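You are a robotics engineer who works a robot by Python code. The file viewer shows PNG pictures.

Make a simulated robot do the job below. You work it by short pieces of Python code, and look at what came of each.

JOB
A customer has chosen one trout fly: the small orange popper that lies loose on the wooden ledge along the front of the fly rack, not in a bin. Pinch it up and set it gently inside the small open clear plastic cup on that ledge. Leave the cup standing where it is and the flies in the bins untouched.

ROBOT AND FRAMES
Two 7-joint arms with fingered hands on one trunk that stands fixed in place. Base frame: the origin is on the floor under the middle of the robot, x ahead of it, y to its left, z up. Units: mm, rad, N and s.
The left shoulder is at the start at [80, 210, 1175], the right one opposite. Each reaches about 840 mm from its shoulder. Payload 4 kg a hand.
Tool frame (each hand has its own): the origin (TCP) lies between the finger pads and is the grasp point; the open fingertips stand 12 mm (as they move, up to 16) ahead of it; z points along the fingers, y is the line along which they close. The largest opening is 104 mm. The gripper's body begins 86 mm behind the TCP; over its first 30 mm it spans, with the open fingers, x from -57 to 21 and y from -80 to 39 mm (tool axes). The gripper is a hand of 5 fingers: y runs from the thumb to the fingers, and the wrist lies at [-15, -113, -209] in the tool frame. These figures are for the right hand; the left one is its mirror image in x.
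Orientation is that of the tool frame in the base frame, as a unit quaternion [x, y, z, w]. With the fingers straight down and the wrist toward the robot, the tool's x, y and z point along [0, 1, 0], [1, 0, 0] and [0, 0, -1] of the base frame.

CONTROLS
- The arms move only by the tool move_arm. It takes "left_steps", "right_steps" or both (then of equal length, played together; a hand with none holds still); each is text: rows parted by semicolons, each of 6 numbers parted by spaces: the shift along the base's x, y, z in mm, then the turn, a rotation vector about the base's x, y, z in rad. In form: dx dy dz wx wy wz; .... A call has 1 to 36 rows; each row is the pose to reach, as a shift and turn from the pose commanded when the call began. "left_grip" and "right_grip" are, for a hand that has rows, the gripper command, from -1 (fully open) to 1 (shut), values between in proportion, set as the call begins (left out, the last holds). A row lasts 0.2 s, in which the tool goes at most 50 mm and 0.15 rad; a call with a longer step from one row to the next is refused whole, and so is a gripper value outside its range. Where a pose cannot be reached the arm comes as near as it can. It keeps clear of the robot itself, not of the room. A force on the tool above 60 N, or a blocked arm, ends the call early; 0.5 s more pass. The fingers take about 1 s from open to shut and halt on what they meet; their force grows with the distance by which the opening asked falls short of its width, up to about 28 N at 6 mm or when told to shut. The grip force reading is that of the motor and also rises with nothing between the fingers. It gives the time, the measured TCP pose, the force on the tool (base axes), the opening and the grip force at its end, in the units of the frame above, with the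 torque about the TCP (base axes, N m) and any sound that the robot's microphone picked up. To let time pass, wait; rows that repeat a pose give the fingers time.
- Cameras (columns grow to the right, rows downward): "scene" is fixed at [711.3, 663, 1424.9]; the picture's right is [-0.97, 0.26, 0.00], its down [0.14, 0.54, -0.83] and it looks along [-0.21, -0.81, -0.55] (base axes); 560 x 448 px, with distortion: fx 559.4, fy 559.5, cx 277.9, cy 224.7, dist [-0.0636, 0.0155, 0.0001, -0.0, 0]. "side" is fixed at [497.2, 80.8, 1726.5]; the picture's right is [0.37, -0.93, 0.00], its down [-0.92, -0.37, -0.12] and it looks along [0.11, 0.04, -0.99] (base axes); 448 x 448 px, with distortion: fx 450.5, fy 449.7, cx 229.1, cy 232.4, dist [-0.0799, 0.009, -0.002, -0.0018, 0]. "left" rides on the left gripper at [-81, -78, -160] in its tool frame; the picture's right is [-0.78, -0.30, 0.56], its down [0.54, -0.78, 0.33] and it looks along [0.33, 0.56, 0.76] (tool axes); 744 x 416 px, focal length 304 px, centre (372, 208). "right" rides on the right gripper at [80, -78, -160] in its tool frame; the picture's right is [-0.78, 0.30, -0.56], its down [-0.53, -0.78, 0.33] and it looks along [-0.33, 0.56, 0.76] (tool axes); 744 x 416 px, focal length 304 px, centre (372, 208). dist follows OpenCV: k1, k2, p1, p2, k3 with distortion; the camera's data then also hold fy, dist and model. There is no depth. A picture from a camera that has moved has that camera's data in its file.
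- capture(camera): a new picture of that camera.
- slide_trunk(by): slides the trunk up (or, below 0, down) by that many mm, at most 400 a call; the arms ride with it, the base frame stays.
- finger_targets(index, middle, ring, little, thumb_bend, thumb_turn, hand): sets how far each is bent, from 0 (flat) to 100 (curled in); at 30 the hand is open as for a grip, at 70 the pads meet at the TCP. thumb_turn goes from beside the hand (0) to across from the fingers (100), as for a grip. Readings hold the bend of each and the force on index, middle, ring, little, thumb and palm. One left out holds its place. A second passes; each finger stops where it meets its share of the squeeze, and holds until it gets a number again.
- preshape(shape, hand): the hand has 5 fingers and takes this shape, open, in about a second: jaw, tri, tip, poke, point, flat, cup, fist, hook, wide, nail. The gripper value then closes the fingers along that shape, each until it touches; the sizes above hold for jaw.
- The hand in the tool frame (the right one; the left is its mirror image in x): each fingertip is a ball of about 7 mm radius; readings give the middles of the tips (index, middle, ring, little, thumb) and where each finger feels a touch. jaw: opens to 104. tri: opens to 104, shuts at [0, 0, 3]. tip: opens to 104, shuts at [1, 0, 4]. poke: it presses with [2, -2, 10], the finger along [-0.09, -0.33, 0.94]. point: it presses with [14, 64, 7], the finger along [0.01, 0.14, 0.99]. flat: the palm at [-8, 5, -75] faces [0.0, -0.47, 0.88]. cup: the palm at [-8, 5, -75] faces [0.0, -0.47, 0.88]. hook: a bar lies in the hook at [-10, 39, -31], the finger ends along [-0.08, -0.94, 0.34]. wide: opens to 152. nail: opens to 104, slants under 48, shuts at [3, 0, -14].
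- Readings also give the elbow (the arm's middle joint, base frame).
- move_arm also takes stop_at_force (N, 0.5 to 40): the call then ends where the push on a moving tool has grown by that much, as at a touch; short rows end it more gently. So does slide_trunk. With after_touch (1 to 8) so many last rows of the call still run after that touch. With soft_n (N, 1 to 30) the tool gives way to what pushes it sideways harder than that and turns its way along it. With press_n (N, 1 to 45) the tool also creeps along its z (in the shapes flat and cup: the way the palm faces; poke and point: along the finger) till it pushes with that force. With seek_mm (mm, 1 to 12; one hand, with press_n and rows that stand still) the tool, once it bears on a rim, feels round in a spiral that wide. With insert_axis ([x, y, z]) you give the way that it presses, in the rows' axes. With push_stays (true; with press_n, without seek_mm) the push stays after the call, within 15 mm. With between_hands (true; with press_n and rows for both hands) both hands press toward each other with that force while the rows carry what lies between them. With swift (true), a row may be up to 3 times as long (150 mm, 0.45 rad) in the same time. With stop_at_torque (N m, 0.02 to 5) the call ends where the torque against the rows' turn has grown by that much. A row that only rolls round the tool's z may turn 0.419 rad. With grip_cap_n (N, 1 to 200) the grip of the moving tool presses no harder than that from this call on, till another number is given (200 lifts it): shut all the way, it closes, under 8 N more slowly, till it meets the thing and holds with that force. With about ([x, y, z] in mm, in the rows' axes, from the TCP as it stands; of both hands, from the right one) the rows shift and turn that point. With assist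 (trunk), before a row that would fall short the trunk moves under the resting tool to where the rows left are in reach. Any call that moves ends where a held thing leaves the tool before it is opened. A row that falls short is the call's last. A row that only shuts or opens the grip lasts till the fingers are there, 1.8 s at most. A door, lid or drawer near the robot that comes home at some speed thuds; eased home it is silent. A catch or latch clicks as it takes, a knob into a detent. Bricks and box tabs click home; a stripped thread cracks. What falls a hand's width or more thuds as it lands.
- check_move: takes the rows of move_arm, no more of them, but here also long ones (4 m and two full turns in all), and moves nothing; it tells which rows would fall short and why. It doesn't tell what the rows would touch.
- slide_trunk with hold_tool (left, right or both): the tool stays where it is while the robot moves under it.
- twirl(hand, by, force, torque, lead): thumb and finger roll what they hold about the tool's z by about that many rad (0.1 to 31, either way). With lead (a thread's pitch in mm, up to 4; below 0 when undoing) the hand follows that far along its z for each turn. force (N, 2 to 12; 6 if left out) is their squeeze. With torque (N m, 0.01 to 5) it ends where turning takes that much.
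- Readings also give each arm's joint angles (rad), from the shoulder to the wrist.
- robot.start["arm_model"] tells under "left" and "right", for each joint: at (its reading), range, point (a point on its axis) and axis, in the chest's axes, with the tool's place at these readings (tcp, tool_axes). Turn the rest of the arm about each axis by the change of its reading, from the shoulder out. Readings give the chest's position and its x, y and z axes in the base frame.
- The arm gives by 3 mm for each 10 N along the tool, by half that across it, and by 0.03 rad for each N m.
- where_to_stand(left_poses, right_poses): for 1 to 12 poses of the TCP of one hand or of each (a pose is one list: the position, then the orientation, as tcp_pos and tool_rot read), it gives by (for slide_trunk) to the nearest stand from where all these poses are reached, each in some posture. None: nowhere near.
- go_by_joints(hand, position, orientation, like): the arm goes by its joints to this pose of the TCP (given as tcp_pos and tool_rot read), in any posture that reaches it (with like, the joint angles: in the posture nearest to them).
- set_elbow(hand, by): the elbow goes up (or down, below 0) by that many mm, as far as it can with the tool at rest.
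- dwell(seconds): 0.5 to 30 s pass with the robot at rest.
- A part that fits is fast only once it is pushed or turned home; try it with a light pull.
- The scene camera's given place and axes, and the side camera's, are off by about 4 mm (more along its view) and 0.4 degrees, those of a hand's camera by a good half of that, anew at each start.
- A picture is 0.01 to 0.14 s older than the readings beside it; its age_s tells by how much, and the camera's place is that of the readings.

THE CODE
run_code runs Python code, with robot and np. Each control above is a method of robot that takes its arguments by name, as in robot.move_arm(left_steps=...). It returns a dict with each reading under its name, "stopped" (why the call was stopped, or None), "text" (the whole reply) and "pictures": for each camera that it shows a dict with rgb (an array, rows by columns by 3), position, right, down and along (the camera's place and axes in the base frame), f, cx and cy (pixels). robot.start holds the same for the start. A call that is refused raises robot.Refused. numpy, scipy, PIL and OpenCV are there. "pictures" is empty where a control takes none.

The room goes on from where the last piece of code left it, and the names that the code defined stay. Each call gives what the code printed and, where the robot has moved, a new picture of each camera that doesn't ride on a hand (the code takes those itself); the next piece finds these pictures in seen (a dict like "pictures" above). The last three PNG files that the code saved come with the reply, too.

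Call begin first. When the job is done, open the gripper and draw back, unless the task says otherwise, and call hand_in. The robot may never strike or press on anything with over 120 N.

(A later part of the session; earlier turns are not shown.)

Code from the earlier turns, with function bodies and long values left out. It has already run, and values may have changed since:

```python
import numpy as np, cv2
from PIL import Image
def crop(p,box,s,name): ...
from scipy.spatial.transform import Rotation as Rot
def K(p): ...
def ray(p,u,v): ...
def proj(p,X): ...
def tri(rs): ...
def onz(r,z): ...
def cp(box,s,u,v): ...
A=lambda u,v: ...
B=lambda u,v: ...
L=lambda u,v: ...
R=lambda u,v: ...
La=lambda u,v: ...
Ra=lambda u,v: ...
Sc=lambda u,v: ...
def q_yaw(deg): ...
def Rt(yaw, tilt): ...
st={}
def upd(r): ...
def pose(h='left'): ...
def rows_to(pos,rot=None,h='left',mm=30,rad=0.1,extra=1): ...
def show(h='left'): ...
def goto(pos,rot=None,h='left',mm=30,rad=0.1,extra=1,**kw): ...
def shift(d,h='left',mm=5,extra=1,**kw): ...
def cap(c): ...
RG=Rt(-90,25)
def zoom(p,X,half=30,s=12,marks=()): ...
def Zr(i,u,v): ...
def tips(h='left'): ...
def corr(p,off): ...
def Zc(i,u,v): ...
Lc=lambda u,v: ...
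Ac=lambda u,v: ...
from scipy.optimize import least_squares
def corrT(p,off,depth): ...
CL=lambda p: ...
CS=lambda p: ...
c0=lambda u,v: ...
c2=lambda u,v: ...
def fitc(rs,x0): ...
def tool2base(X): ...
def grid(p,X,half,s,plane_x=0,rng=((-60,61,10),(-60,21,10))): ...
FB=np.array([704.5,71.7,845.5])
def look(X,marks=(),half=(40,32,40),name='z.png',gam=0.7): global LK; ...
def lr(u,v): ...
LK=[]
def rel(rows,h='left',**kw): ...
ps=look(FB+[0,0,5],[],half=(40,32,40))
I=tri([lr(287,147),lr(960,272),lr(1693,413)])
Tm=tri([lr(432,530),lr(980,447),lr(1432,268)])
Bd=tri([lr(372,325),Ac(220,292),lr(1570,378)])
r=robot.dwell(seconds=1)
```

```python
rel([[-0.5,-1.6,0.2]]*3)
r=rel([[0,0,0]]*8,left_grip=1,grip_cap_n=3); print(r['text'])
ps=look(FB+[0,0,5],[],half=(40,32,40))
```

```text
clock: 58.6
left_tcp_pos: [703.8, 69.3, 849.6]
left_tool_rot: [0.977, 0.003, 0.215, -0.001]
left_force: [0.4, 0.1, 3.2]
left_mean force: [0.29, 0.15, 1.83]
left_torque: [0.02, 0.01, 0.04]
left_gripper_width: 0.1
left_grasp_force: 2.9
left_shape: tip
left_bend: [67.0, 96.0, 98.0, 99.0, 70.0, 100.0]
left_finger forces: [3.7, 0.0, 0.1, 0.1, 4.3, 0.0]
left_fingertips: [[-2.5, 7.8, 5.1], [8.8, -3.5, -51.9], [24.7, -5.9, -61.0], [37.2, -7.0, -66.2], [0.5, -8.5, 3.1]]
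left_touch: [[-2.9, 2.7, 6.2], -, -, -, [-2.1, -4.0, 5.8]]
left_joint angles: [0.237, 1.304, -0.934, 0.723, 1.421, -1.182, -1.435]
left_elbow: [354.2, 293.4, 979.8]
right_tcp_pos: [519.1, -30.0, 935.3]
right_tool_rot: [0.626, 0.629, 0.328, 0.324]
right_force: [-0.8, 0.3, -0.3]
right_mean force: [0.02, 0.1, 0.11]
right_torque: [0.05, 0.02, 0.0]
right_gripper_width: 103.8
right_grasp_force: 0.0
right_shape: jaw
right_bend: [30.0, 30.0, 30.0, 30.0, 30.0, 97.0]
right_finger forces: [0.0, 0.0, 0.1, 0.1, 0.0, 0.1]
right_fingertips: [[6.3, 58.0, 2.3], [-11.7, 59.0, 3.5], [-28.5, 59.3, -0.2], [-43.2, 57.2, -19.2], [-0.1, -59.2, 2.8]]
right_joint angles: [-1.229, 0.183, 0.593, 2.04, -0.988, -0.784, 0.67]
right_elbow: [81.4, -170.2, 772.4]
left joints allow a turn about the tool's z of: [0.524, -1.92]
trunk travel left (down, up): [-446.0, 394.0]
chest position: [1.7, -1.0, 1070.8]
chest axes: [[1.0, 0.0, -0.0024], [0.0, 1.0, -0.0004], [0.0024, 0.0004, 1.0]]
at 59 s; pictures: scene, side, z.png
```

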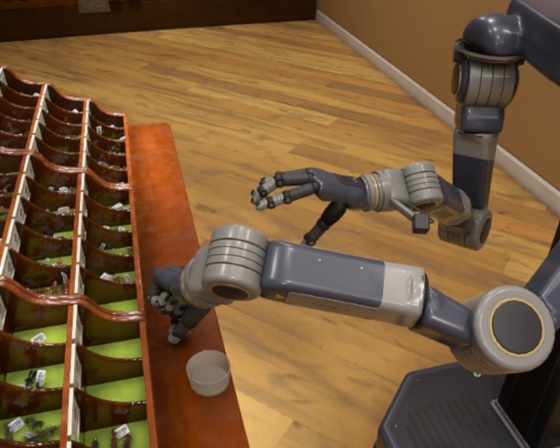

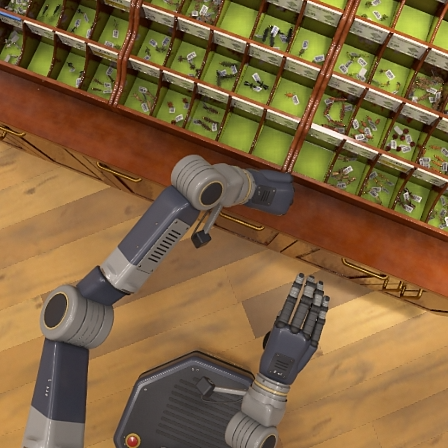

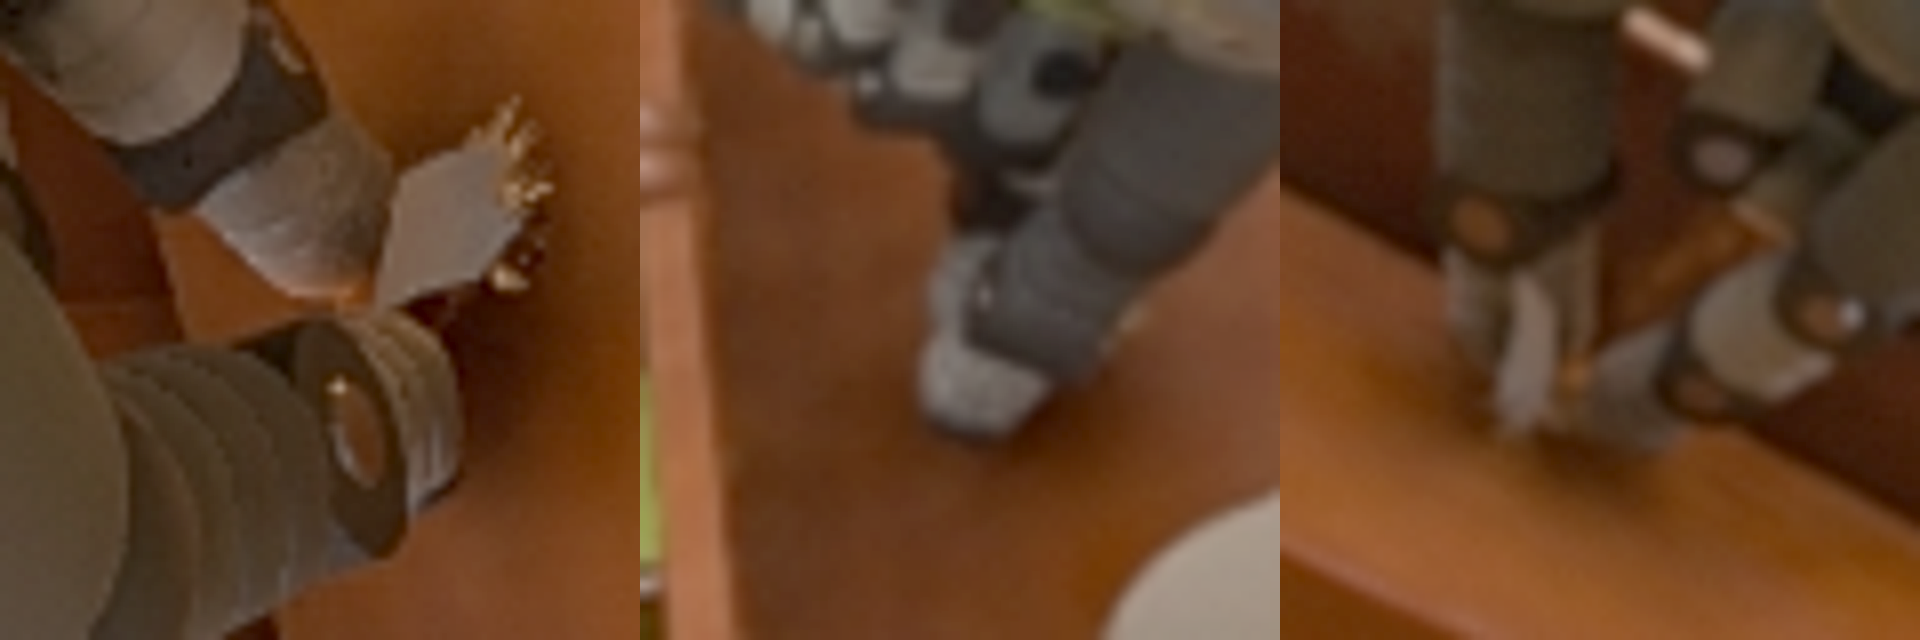

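```python
r=rel([[0,0,z] for z in (1,2,4,6,9,12,12,12)]); show()
ps=look(pose()[0]+[0,0,-4],[],half=(40,32,40))
```

```text
{'tcp_pos': [703.6, 68.8, 855.8], 'tool_rot': [0.977, 0.003, 0.215, -0.001], 'force': [-0.3, -0.1, -0.5], 'mean force': [0.29, 0.15, 1.83], 'torque': [-0.03, 0.0, 0.01], 'gripper_width': 0.1, 'grasp_force': 3.2, 'shape': 'tip', 'bend': [70.0, 97.0, 98.0, 99.0, 71.0, 100.0], 'finger forces': [0.0, 0.1, 0.1, 0.1, 0.0, 0.1], 'fingertips': [[-1.9, 4.1, 3.8], [9.3, -3.8, -52.7], [24.7, -5.9, -61.0], [37.2, -7.0, -66.2], [1.0, -5.1, 1.8]], 'joint angles': [0.237, 1.314, -0.929, 0.726, 1.419, -1.196, -1.424], 'elbow': [355.6, 292.3, 984.6], 'touch': [[-2.9, 2.7, 6.2], None, None, None, [-2.1, -4.0, 5.8]]} stopped stopped in row 7 (left hand): the held thing left the tool; the commanded pose is now the measured one chest [2.2, -1.0, 1070.8]
at 60 s; pictures: scene, side, z.png
```

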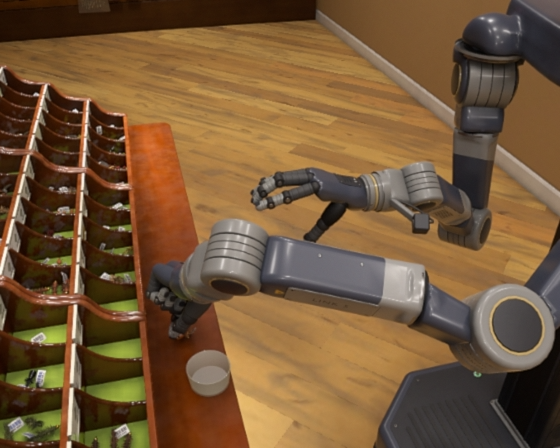

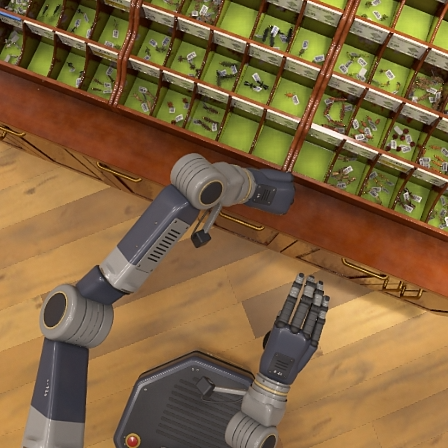

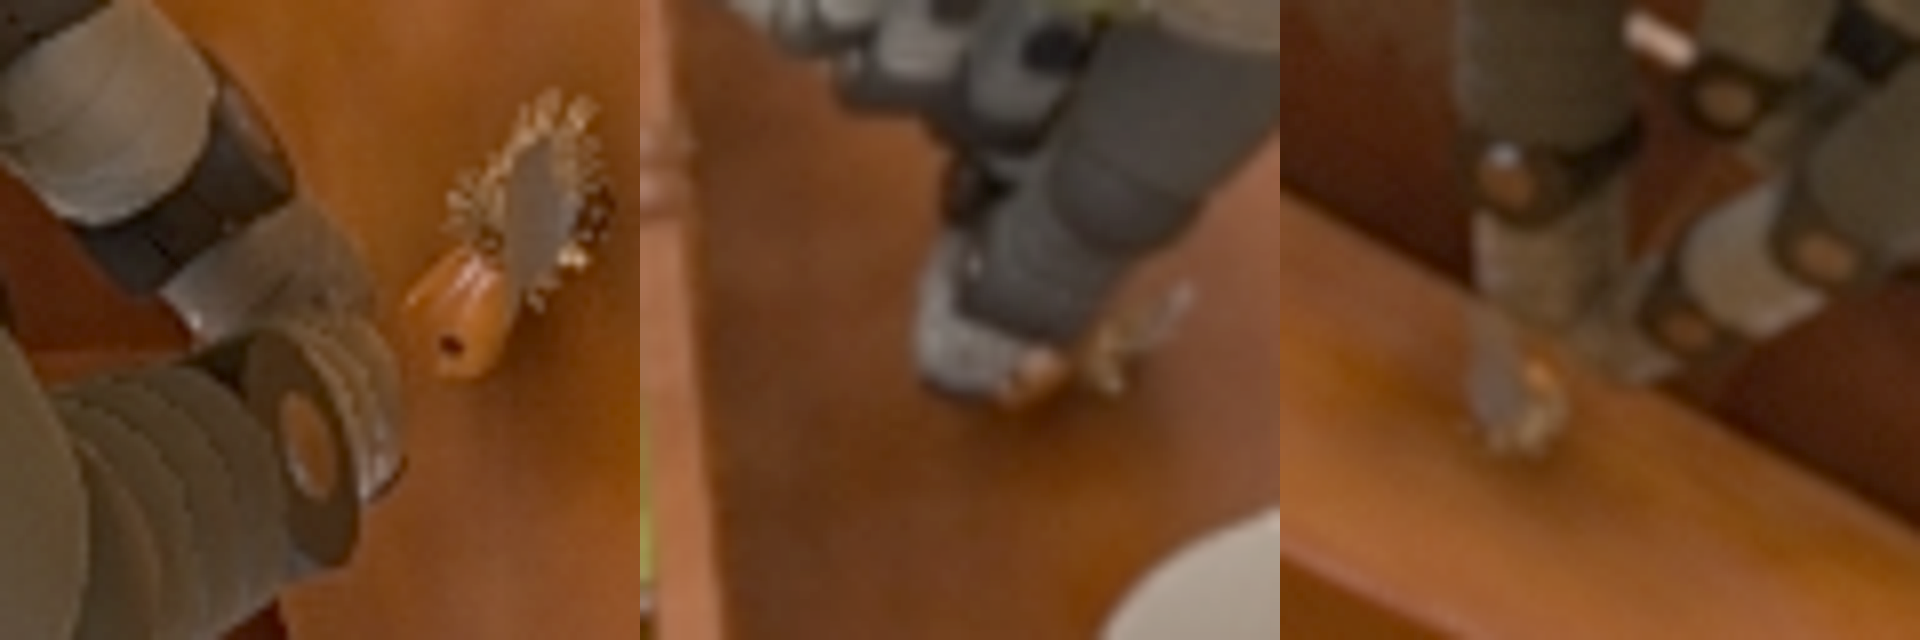

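```python
rel([[0,0,z] for z in (5,12,20,30,30)])
views=[]
goto([680,75,900],RG,mm=20,extra=3,left_grip=0.58); views.append(CL(cap('left')))
goto([670,5,890],RG,mm=20,extra=3); views.append(CL(cap('left')))
goto([670,-30,930],Rt(-70,25),mm=20,extra=3) if False else None
goto([600,140,950],RG,mm=25,extra=3); views.append(CL(cap('left')))
views+= [CS(cap('scene')),cap('side'),cap('right')]
F=np.array([695,73,846.])
zs=[zoom(p,F,25,12) for p in views]
a=np.vstack([np.hstack([z[0] for z in zs[:3]]),np.hstack([z[0] for z in zs[3:]])])
Image.fromarray((255*(a/255.)**0.8).astype(np.uint8)).save('z.png')
```

```text
at 66 s; pictures: scene, side, z.png
```

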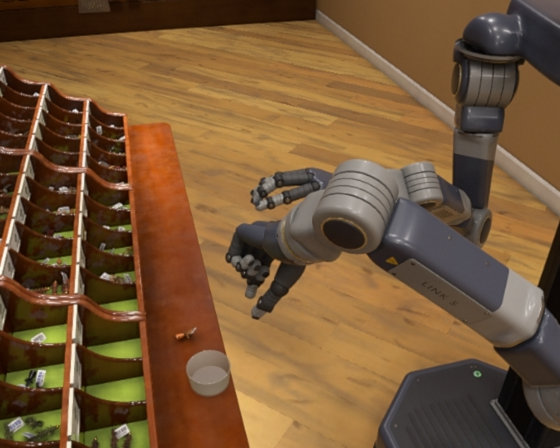

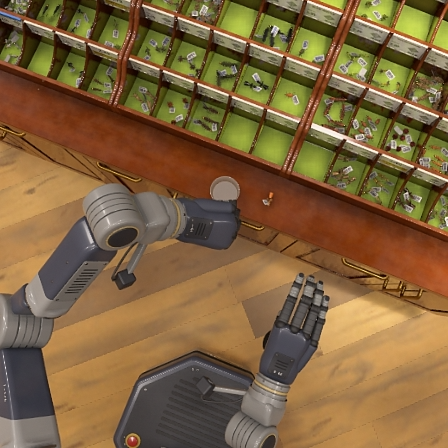

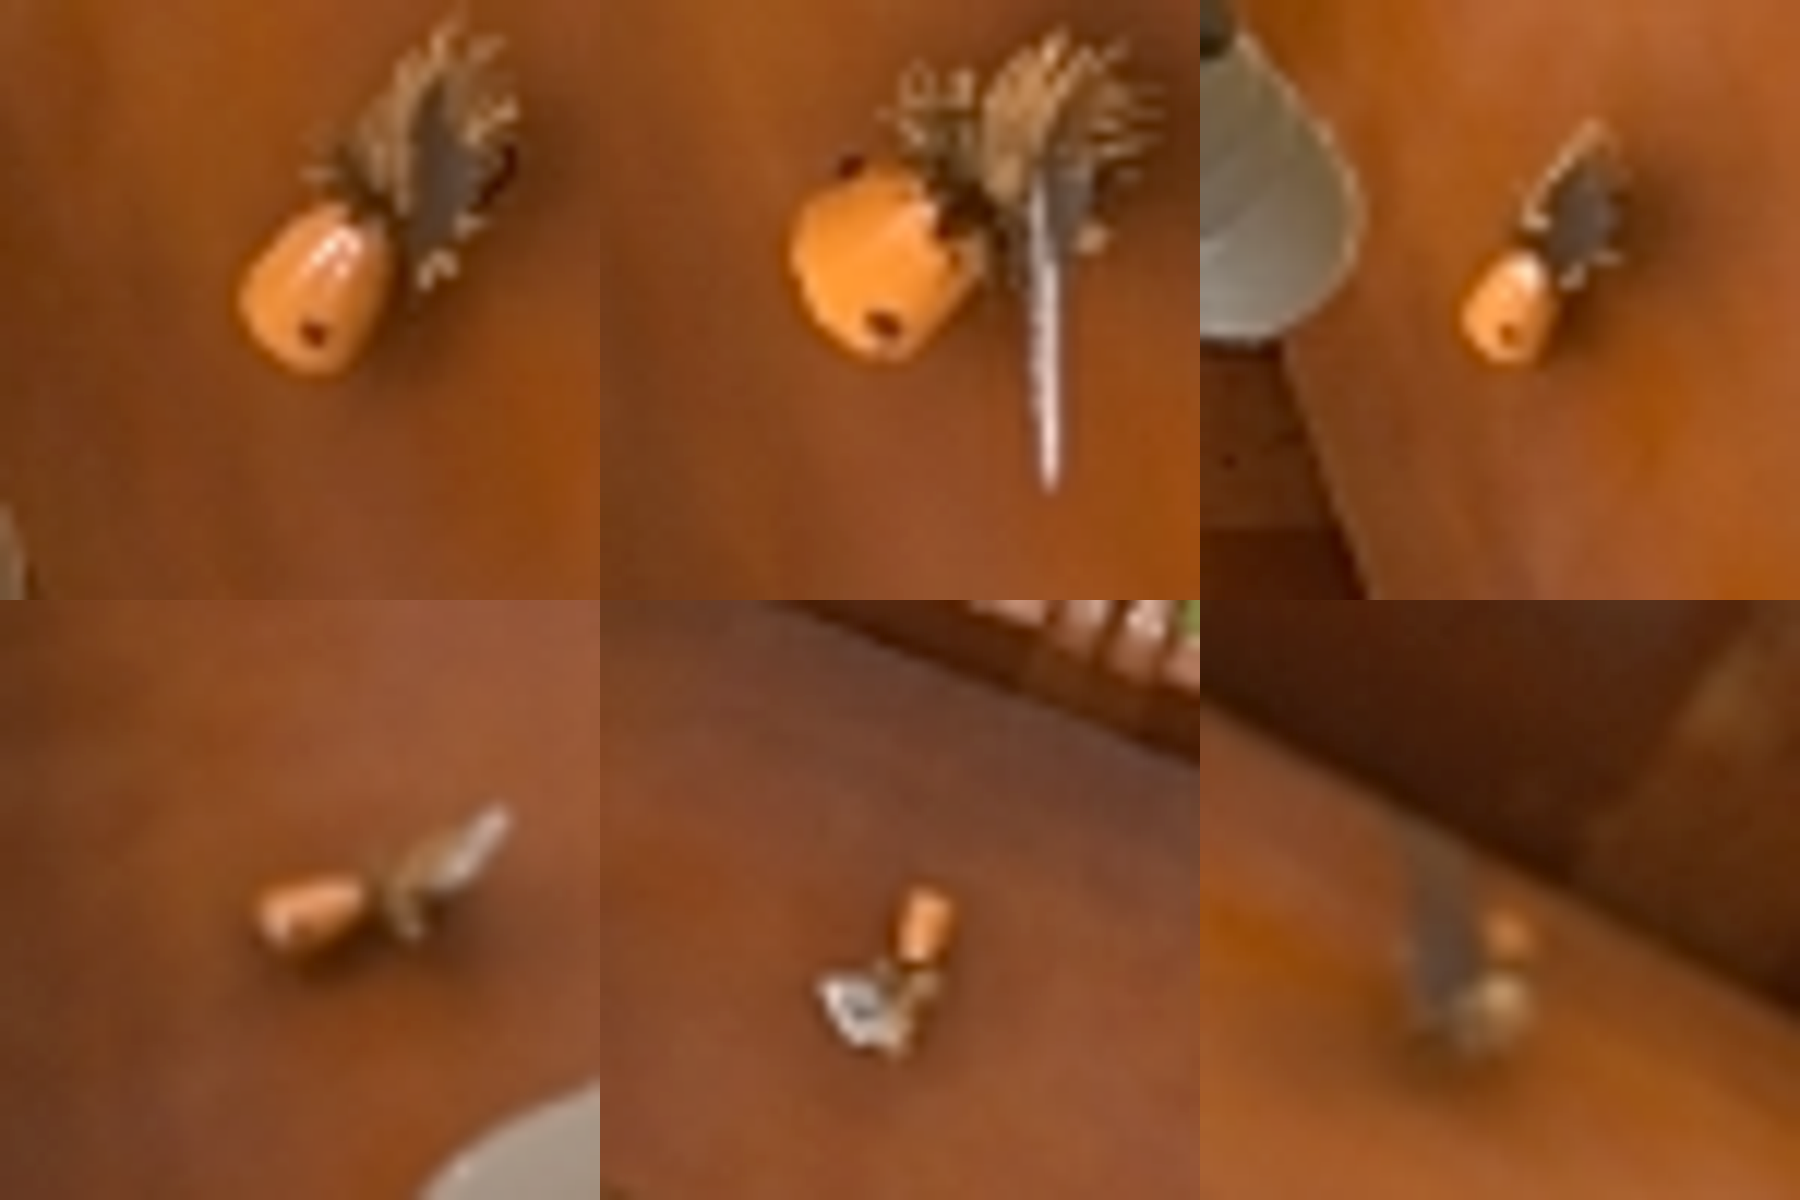

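```python
def Zr(i,u,v): return ray(views[i],*cp(zs[i][1],12,u-600*(i%3),v-600*(i//3)))
print('ctr',tri([Zr(0,318,290),Zr(1,885,262),Zr(2,1508,310),Zr(3,310,913)]))
print('eye',tri([Zr(0,314,332),Zr(1,884,324),Zr(2,1508,332)]))
print('tail',tri([Zr(0,455,55),Zr(1,1075,60),Zr(2,1595,135)]))
out={0:[(240,300),(255,345),(320,378),(360,345),(392,260),(385,225),(330,200),(280,235)],
     1:[(790,255),(805,310),(880,362),(920,345),(980,270),(800,205),(870,165)],
     2:[(1462,320),(1475,352),(1510,367),(1540,350),(1556,300),(1545,260),(1510,252),(1485,275)],
     3:[(256,910),(270,945),(300,950),(360,920),(362,885),(340,875),(275,885)]}
def conepts(x):
    c=x[:3]; ax=np.array([np.cos(x[3])*np.cos(x[4]),np.sin(x[3])*np.cos(x[4]),np.sin(x[4])]); e1=np.cross([0,0,1],ax);e1/=np.linalg.norm(e1);e2=np.cross(ax,e1)
    t=np.linspace(0,2*np.pi,32,endpoint=False)[:,None]; ring=np.cos(t)*e1+np.sin(t)*e2
    return np.vstack([c+ax*x[5]/2+ring*x[6],c-ax*x[5]/2+ring*x[7]])
def res(x):
    o=[];pts=conepts(x)
    for i,l in out.items():
        off=x[8+2*i:10+2*i]
        h=cv2.convexHull((proj(views[i],pts)+off).astype(np.float32)*100)
        for u,v in l:
            q=cp(zs[i][1],12,u-600*(i%3),v-600*(i//3)); o.append(cv2.pointPolygonTest(h,(q[0]*100,q[1]*100),True)/100)
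    return np.r_[o,0.3*x[8:]]
s=least_squares(res,np.r_[699,73,844,0.15,-0.1,12,4.2,2.5,np.zeros(8)],diff_step=None,x_scale=1,jac='3-point',method='trf') 
from scipy.optimize import minimize
def jac(x):
    return np.array([(res(x+e*0.02)-res(x-e*0.02))/0.04 for e in np.eye(len(x))]).T
s=least_squares(res,np.r_[699,73,844,0.15,-0.1,12,4.2,2.5,np.zeros(8)],jac=jac)
print(s.x.round(2),s.fun.round(1))
```

```text
ctr (array([696.1331429 ,  71.22010933, 844.67848846]), [0.76, 0.75, 0.89, 0.7])
eye (array([697.27354688,  73.38930846, 845.39295802]), [0.8, 0.46, 0.35])
tail (array([675.28153768,  66.09971907, 846.72326587]), [0.6, 0.52, 0.28])
[ 6.9538e+02  7.0570e+01  8.4419e+02 -7.0000e-02 -4.1000e-01  1.0810e+01
  4.5900e+00  2.7300e+00  1.0000e+00 -3.4000e-01 -5.0000e-01  8.0000e-02
 -4.7000e-01  2.8000e-01  2.2000e-01  2.0000e-01] [ 0.3 -0.  -0.5  0.4 -0.2 -0.  -0.2 -0.1  0.2 -0.  -0.3  0.   0.4  0.2
 -0.3  0.2  0.  -0.1  0.3 -0.2  0.2  0.1 -0.1 -0.1 -0.   0.4 -0.4 -0.2
  0.3 -0.2  0.3 -0.1 -0.1  0.  -0.1  0.1  0.1  0.1]
at 66 s; pictures: none, as the robot has not moved
```

```python
goto([500,120,915],Rt(-80,0),mm=25,extra=3,left_grip=0.85); show()
def prof():
    p=cap('right'); 
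    # rectify onto tool plane x=0
    s=10; ys=np.arange(-50,50,1/s); zs_=np.arange(-50,20,1/s)
    Y,Zz=np.meshgrid(ys,zs_); pts=tool2base(np.stack([0*Y.ravel(),Y.ravel(),Zz.ravel()],1))-p['position']
    u=p['cx']+p['f']*(pts@p['right'])/(pts@p['along']); v=p['cy']+p['f']*(pts@p['down'])/(pts@p['along'])
    a=cv2.remap(p['rgb'],u.reshape(Y.shape).astype(np.float32),v.reshape(Y.shape).astype(np.float32),cv2.INTER_CUBIC)
    a=(255*(a/255.)**0.55).astype(np.uint8)
    for y in range(-50,50,10):
        for z in range(-50,20,10): cv2.drawMarker(a,((y+50)*s,(z+50)*s),(0,255,0),cv2.MARKER_CROSS,8,1)
        cv2.putText(a,str(y),((y+50)*s,690),0,0.5,(255,255,0),1)
    for z in range(-50,20,10): cv2.putText(a,str(z),(2,(z+50)*s),0,0.5,(255,255,0),1)
    for i in (0,4):
        t=st['left_fingertips'][i]; cv2.circle(a,(int((t[1]+50)*s),int((t[2]+50)*s)),3,(0,255,255),-1)
    return a
a1=prof()
rel([[0,0,0]]*3,left_grip=0.2)
upd(robot.preshape(shape='nail',hand='left')); rel([[0,0,0]]*5,left_grip=0.85); show()
a2=prof()
Image.fromarray(np.hstack([a1,a2])).save('z.png')
```

```text
{'tcp_pos': [499.7, 122.7, 913.7], 'tool_rot': [0.996, 0.084, 0.0, -0.002], 'force': [0.4, 0.0, 0.3], 'mean force': [-0.15, -0.11, 0.06], 'torque': [-0.02, 0.0, 0.02], 'gripper_width': 7.4, 'grasp_force': 0.1, 'shape': 'tip', 'bend': [66.0, 93.0, 95.0, 96.0, 68.0, 100.0], 'finger forces': [0.1, 0.0, 0.1, 0.1, 0.0, 0.0], 'fingertips': [[-1.3, 10.8, 4.1], [9.3, -4.1, -47.4], [25.0, -7.1, -55.4], [36.2, -8.2, -62.3], [0.5, -10.7, 3.7]], 'joint angles': [0.637, 1.237, -0.939, 1.473, 1.553, -1.637, -0.668], 'elbow': [292.5, 391.6, 962.9], 'touch': [[-2.9, 2.7, 6.2], None, None, None, [-2.1, -4.0, 5.8]]} stopped None chest [1.6, 0.1, 1070.0]
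{'tcp_pos': [499.9, 122.7, 913.8], 'tool_rot': [0.996, 0.084, 0.0, -0.002], 'force': [0.1, -0.4, 0.3], 'mean force': [-0.09, 0.01, 0.08], 'torque': [0.0, 0.0, 0.03], 'gripper_width': 9.0, 'grasp_force': 0.0, 'shape': 'nail', 'bend': [74.0, 93.0, 95.0, 96.0, 50.0, 100.0], 'finger forces': [0.0, 0.1, 0.0, 0.0, 0.0, 0.0], 'fingertips': [[-3.6, 11.3, -13.6], [8.2, -4.5, -47.4], [25.0, -7.1, -55.4], [37.6, -7.7, -61.1], [-1.6, -11.8, -14.9]], 'joint angles': [0.635, 1.237, -0.939, 1.473, 1.553, -1.637, -0.67], 'elbow': [292.5, 391.6, 962.9], 'touch': [[-2.9, 2.7, 6.2], None, None, None, [-2.1, -4.0, 5.8]]} stopped None chest [1.6, 0.1, 1070.0]
at 73 s; pictures: scene, side, z.png
```

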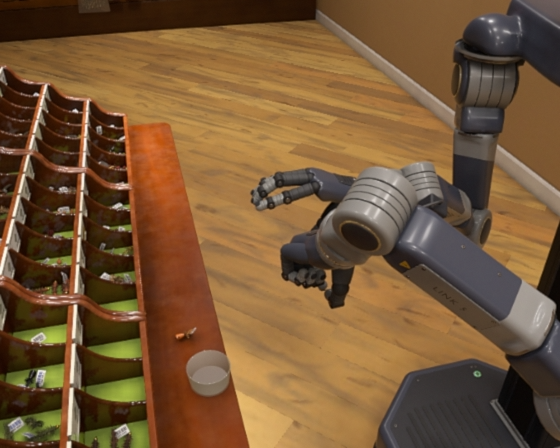

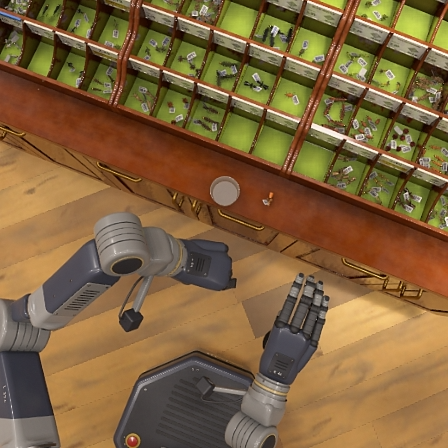

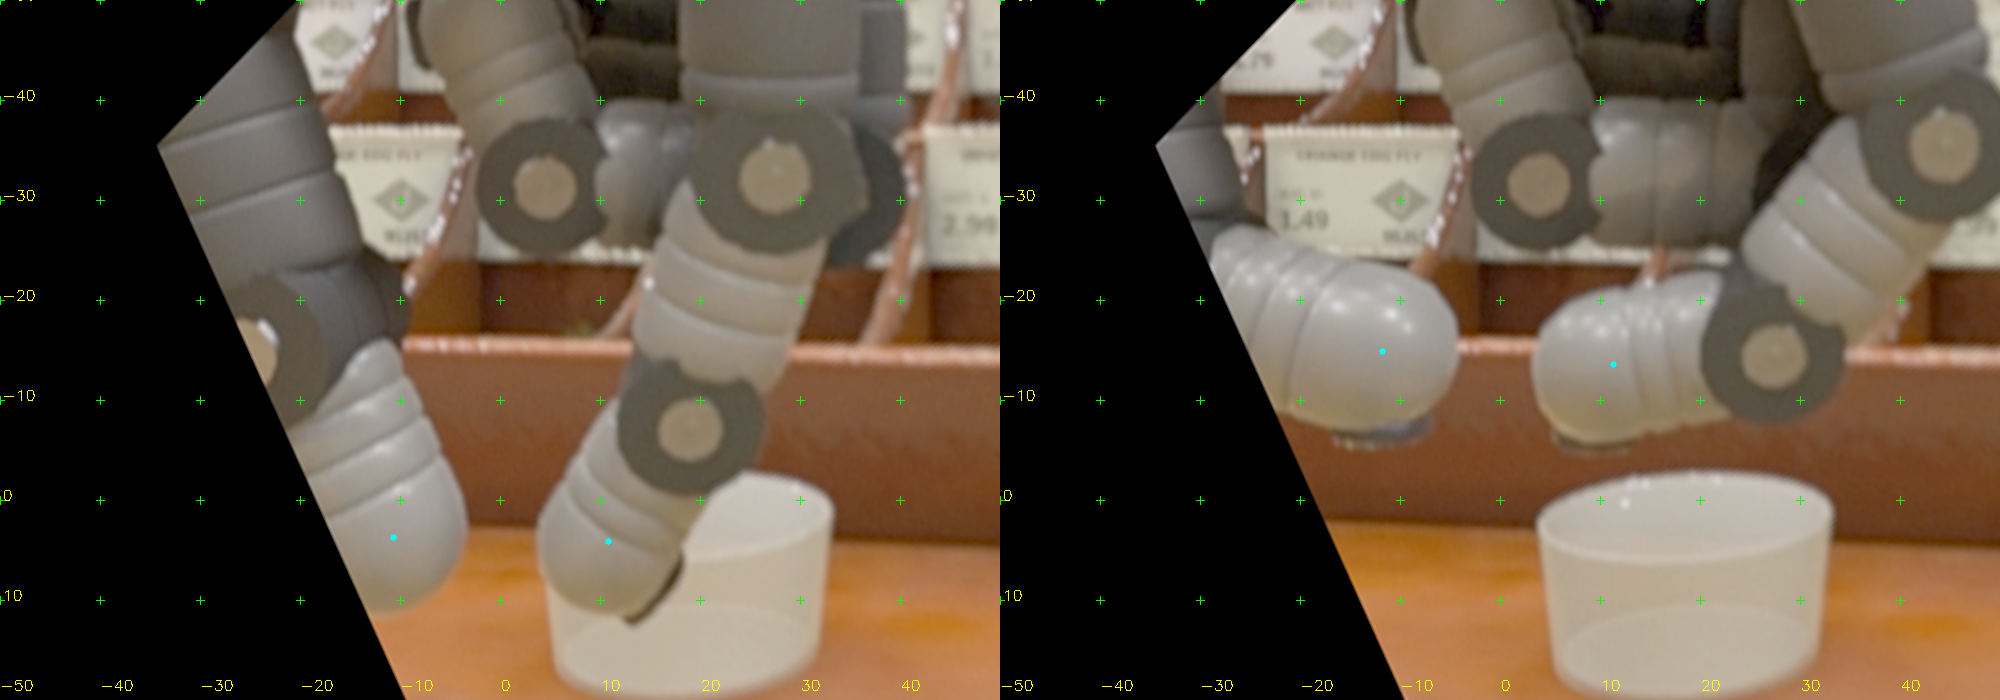

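```python
rel([[0,0,0]]*3,left_grip=0.2)
upd(robot.preshape(shape='tip',hand='left')); rel([[0,0,0]]*5,left_grip=0.72); print(st['left_gripper_width'],st['left_fingertips'])
def RGf(yaw,tilt,roll):
    ax=Rot.from_euler('z',yaw+90,degrees=True).apply([1,0,0])
    return Rot.from_rotvec(ax*np.radians(-roll))*Rt(yaw,tilt)
for t in (8,10,12,15,18):
    RG=RGf(-80,t,3)
    r=robot.check_move(left_steps=rows_to([694,70,848],RG,mm=100,rad=1,extra=0)); print(t,r['text'][:420])
```

```text
14.3 [[0.1, 14.2, 3.2], [8.2, -4.5, -47.4], [25.0, -7.1, -55.4], [35.6, -7.6, -62.1], [-0.6, -13.7, 2.7]]
8 every row is in reach
left fingertips at the last pose, as now bent (base frame): [[698.0, 54.0, 845.0], [696.0, 74.0, 896.0], [710.0, 81.0, 906.0], [719.0, 84.0, 915.0], [693.0, 82.0, 845.0]]
10 every row is in reach
left fingertips at the last pose, as now bent (base frame): [[698.0, 54.0, 845.0], [694.0, 74.0, 896.0], [708.0, 80.0, 907.0], [717.0, 83.0, 915.0], [693.0, 82.0, 845.0]]
12 every row is in reach
left fingertips at the last pose, as now bent (base frame): [[698.0, 54.0, 845.0], [693.0, 74.0, 896.0], [706.0, 80.0, 907.0], [715.0, 83.0, 916.0], [693.0, 82.0, 845.0]]
15 every row is in reach
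left fingertips at the last pose, as now bent (base frame): [[698.0, 54.0, 845.0], [690.0, 73.0, 896.0], [703.0, 79.0, 908.0], [711.0, 82.0, 917.0], [693.0, 82.0, 845.0]]
18 every row is in reach
left fingertips at the last pose, as now bent (base frame): [[699.0, 54.0, 845.0], [688.0, 73.0, 896.0], [700.0, 79.0, 908.0], [708.0, 82.0, 918.0], [693.0, 82.0, 845.0]]
at 79 s; pictures: scene, side
```

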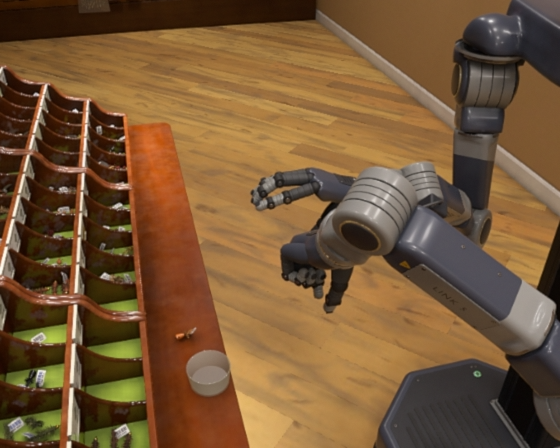

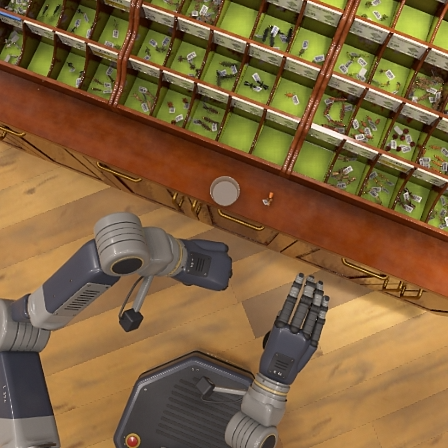

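```python
RG=RGf(-80,16,3)
goto([620,60,915],RG,mm=25); goto([680,10,885],RG,mm=20,left_grip=0.87); goto([680,10,856],RG,mm=8,extra=2,stop_at_force=3); print(st['left_gripper_width'],st['left_fingertips'])
rel([[0,0,-0.7*(i+1)] for i in range(16)],stop_at_force=1.5); show()
for k in range(3):
    rel([[0,0,-0.4]]*4); print(pose()[0],st['left_mean force'],st['left_finger forces'],st.get('left_touch'),st['left_fingertips'][0],st['left_fingertips'][4])
ps=look(pose()[0]+[0,0,15],[],half=(64,64,40))
```

```text
7.2 [[-1.4, 9.7, 3.4], [8.2, -4.5, -47.4], [25.0, -7.1, -55.4], [37.0, -8.7, -61.4], [0.0, -11.2, 2.9]]
{'tcp_pos': [679.0, 10.1, 848.4], 'tool_rot': [0.986, 0.09, 0.143, 0.013], 'force': [0.1, -0.5, -0.2], 'mean force': [-0.05, -0.42, -0.29], 'torque': [0.0, 0.03, -0.01], 'gripper_width': 7.2, 'grasp_force': 0.1, 'shape': 'tip', 'bend': [67.0, 93.0, 95.0, 96.0, 68.0, 100.0], 'finger forces': [0.0, 0.1, 0.0, 0.1, 0.1, 0.0], 'fingertips': [[-1.4, 9.7, 3.4], [8.2, -4.5, -47.4], [25.0, -7.1, -55.4], [37.0, -8.7, -61.4], [0.0, -11.2, 2.9]], 'joint angles': [0.157, 1.3, -0.96, 0.778, 1.363, -1.148, -1.068], 'elbow': [360.1, 270.7, 979.0], 'touch': [[-2.9, 2.7, 6.2], None, None, None, [-2.1, -4.0, 5.8]]} stopped stopped in row 11 (left hand): the force on the tool changed by as much as was asked; the commanded pose now lies on the row's line, as far along as the tool got chest [3.0, 0.7, 1069.6]
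[678.9   9.9 848.2] [0.33, 0.18, 1.36] [0.0, 0.1, 0.0, 0.0, 1.7, 0.1] [None, None, None, None, [-2.8, -15.1, 12.7]] [-1.4, 9.7, 3.4] [0.0, -11.2, 2.9]
[678.8  10.6 848.1] [-0.07, 0.07, 2.24] [0.1, 0.1, 0.1, 0.0, 1.6, 0.0] [None, None, None, None, [-3.3, -14.0, 11.7]] [-1.4, 9.7, 3.4] [0.0, -11.2, 2.9]
[678.8  10.4 848.2] [-0.1, 0.08, 1.6] [0.0, 0.1, 0.0, 0.0, 2.3, 0.0] [None, None, None, None, [-3.2, -14.3, 12.0]] [-1.4, 9.7, 3.4] [0.0, -11.2, 2.9]
at 89 s; pictures: scene, side, z.png
```

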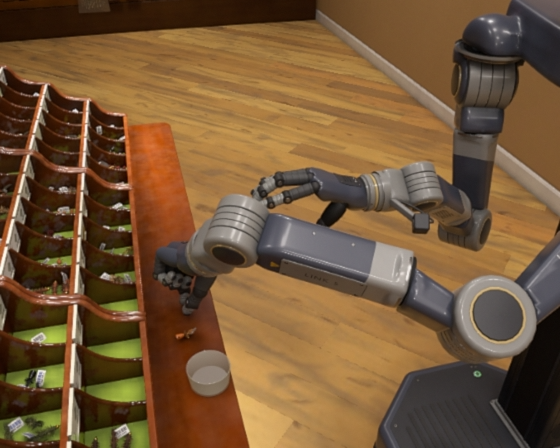

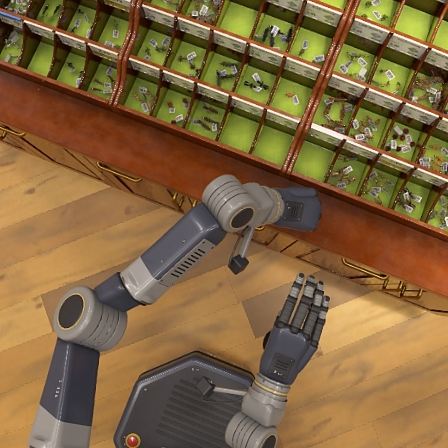

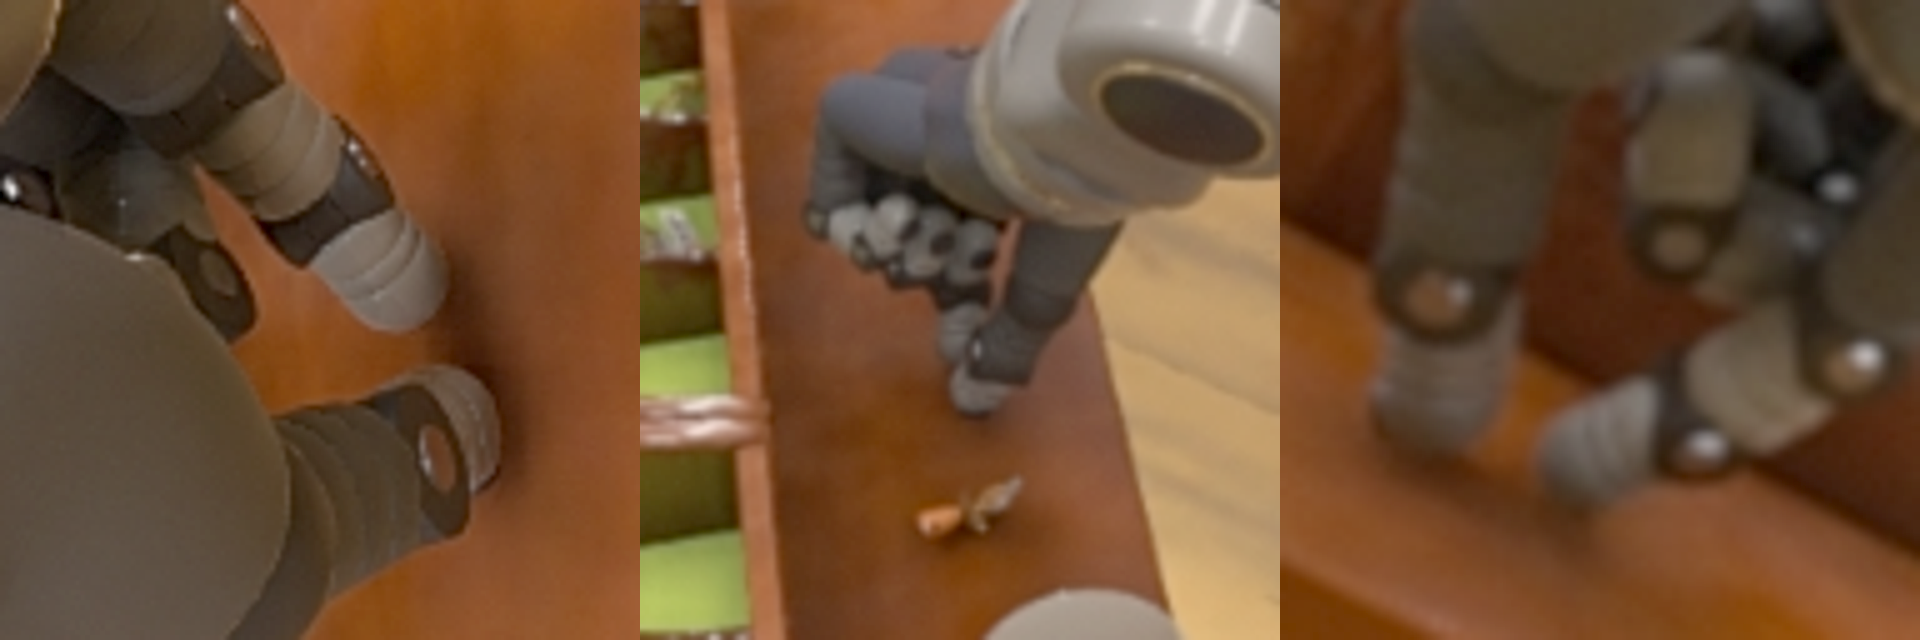

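```python
rel([[0,0,z] for z in (3,10,20,30,30)])
shift([-55,-25,-25],h='right',mm=20)
RG=RGf(-82,45,2)
print(robot.check_move(left_steps=rows_to([685,0,880],RG))['text'])
goto([685,0,880],RG,mm=15,rad=0.07); goto([685,0,856],RG,mm=8,extra=2,stop_at_force=3); print(st['stopped'])
def probe(n=22):
    rel([[0,0,-0.7*(i+1)] for i in range(n)],stop_at_force=1.5); print(st['stopped'])
    for k in range(2):
        st['left_touch']=None
        rel([[0,0,-0.4]]*4); p,r=pose(); print(p,st['left_mean force'],st['left_finger forces'],st.get('left_touch'))
        for i in (0,4):
            c=r.apply(st['left_fingertips'][i]); t=st['left_touch'][i] if st['left_touch'] else None
            print('  ',i,'centre z',round(p[2]+c[2],1),None if t is None else ('touch below centre',round(c[2]-r.apply(t)[2],1)))
probe()
ps=look(pose()[0]+[0,0,15],[],half=(64,64,40))
```

```text
every row is in reach
left fingertips at the last pose, as now bent (base frame): [[688.0, -10.0, 876.0], [657.0, 1.0, 919.0], [662.0, 6.0, 936.0], [666.0, 8.0, 949.0], [685.0, 11.0, 877.0]]
None
stopped in row 20 (left hand): the force on the tool changed by as much as was asked; the commanded pose now lies on the row's line, as far along as the tool got
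[ 6.853e+02 -3.000e-01  8.461e+02] [0.56, 0.07, 2.1] [0.0, 0.1, 0.0, 0.0, 1.8, 0.0] [None, None, None, None, [-3.0, -15.4, 11.8]]
   0 centre z 843.1 None
   4 centre z 843.4 ('touch below centre', np.float64(8.3))
[685.4  -0.  846. ] [0.54, -0.3, 2.42] [0.2, 0.1, 0.1, 0.0, 2.3, 0.1] [None, None, None, None, [-2.8, -14.9, 12.3]]
   0 centre z 843.0 None
   4 centre z 843.5 ('touch below centre', np.float64(8.6))
at 102 s; pictures: scene, side, z.png
```

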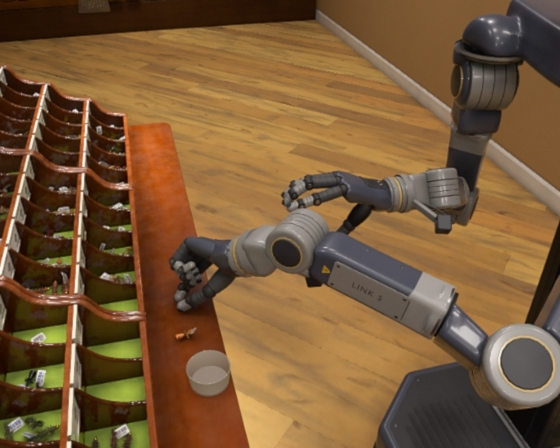

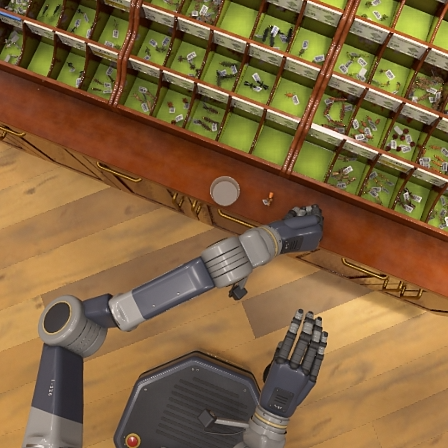

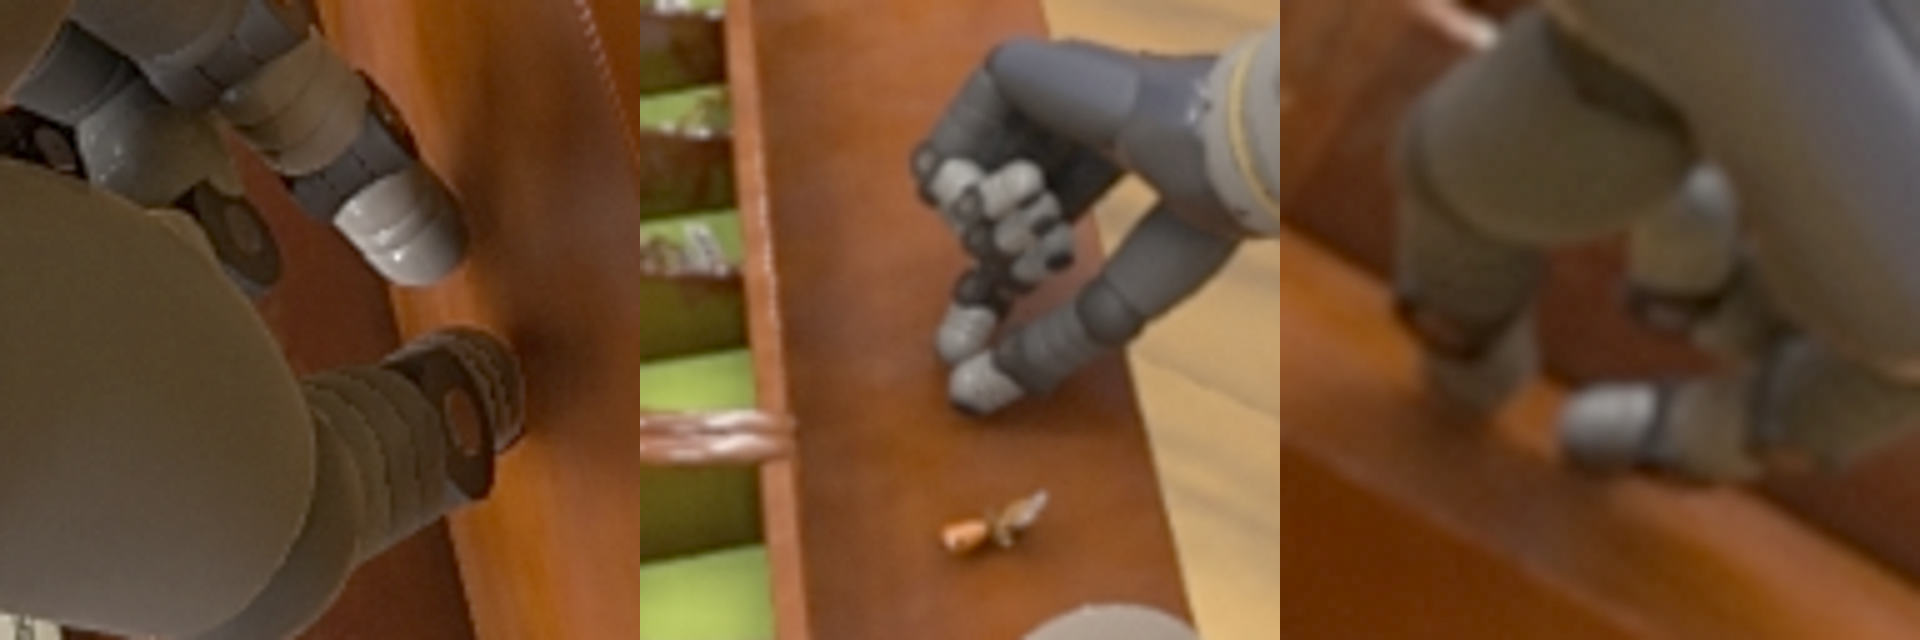

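```python
rel([[0,0,z] for z in (3,10,20,35,35)])
RG=RGf(-80,45,1)
goto([692,69.5,888],RG,mm=15,left_grip=0.68,extra=2)
goto([692.5,69,860],RG,mm=5,extra=3,stop_at_force=2.5); show(); print(tips()[[0,4]])
FB=np.array([695.6,71,844.4])
ps=look(FB+[0,0,7],[FB]+list(tips()[[0,4]]),half=(40,32,32))
```

```text
{'tcp_pos': [691.7, 69.6, 860.2], 'tool_rot': [0.92, 0.086, 0.381, -0.026], 'force': [0.8, -0.4, -0.5], 'mean force': [-0.01, 0.19, 0.03], 'torque': [-0.01, -0.02, 0.01], 'gripper_width': 16.6, 'grasp_force': 0.0, 'shape': 'tip', 'bend': [63.0, 93.0, 95.0, 96.0, 64.0, 100.0], 'finger forces': [0.0, 0.1, 0.0, 0.0, 0.0, 0.0], 'fingertips': [[0.5, 14.9, 4.4], [7.6, -3.6, -47.1], [25.0, -7.1, -55.4], [35.7, -7.7, -62.5], [0.7, -15.8, 3.1]], 'joint angles': [0.447, 1.122, -1.1, 1.269, 0.998, -0.85, -1.033], 'elbow': [311.5, 339.4, 929.9], 'touch': [None, None, None, None, [-2.8, -14.9, 12.3]]} stopped None chest [2.8, 0.2, 1068.9]
[[697.76736022  55.50889326 857.70042986]
 [691.53224093  85.59334856 858.21892485]]
at 107 s; pictures: scene, side, z.png
```

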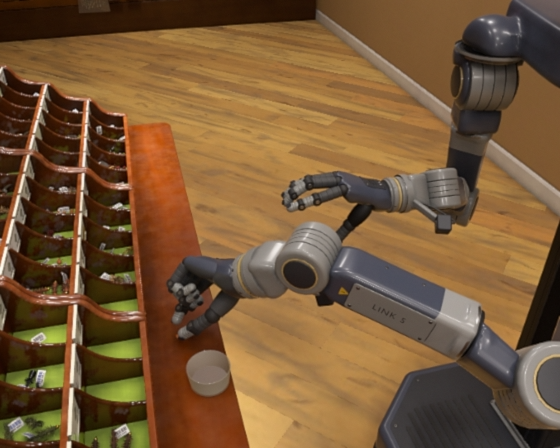

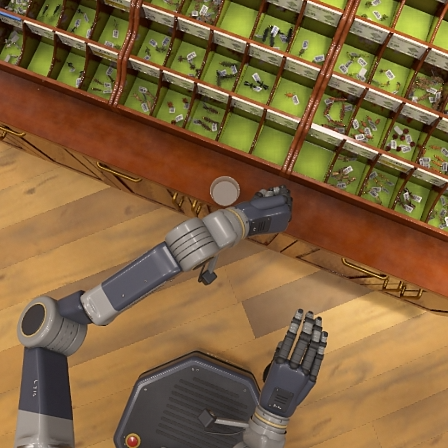

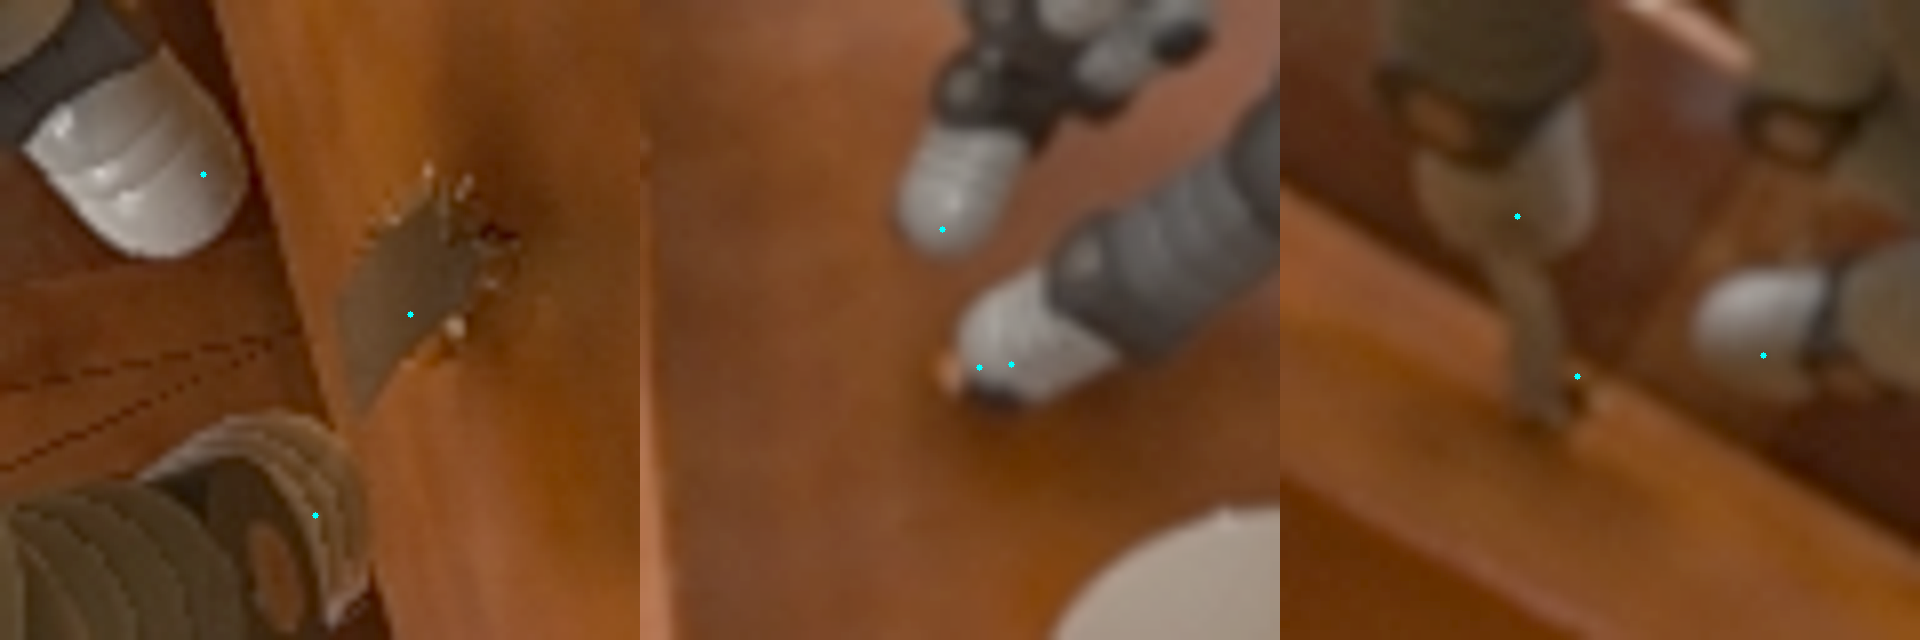

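```python
I=tri([lr(167,176),lr(946,207),lr(1752,328)]); Tm=tri([lr(280,505),lr(1008,347),lr(1512,195)])
print(I,Tm); print('body - mid',FB-(I[0]+Tm[0])/2)
I=tri([lr(167,176),lr(946,207)]); Tm=tri([lr(280,505),lr(1008,347)])
print(I,Tm); print('body - mid',FB-(I[0]+Tm[0])/2)
print(tri([Zr(0,318,290),Zr(1,885,262),Zr(2,1508,310),Zr(3,310,913),Zr(5,1508,932)]))
```

```text
(array([696.2524816 ,  56.50484455, 861.150028  ]), [0.82, 1.26, 1.86]) (array([691.09354061,  85.58123792, 860.71731512]), [1.2, 0.73, 1.69])
body - mid [  1.9269889   -0.04304124 -16.53367156]
(array([696.75017178,  55.32023668, 861.2547961 ]), [0.27, 0.27]) (array([691.57711606,  84.40292281, 860.55323619]), [0.16, 0.16])
body - mid [  1.43635608   1.13842026 -16.50401614]
(array([695.98545395,  71.47791871, 844.7786071 ]), [0.73, 0.98, 0.9, 0.53, 0.7])
at 107 s; pictures: none, as the robot has not moved
```

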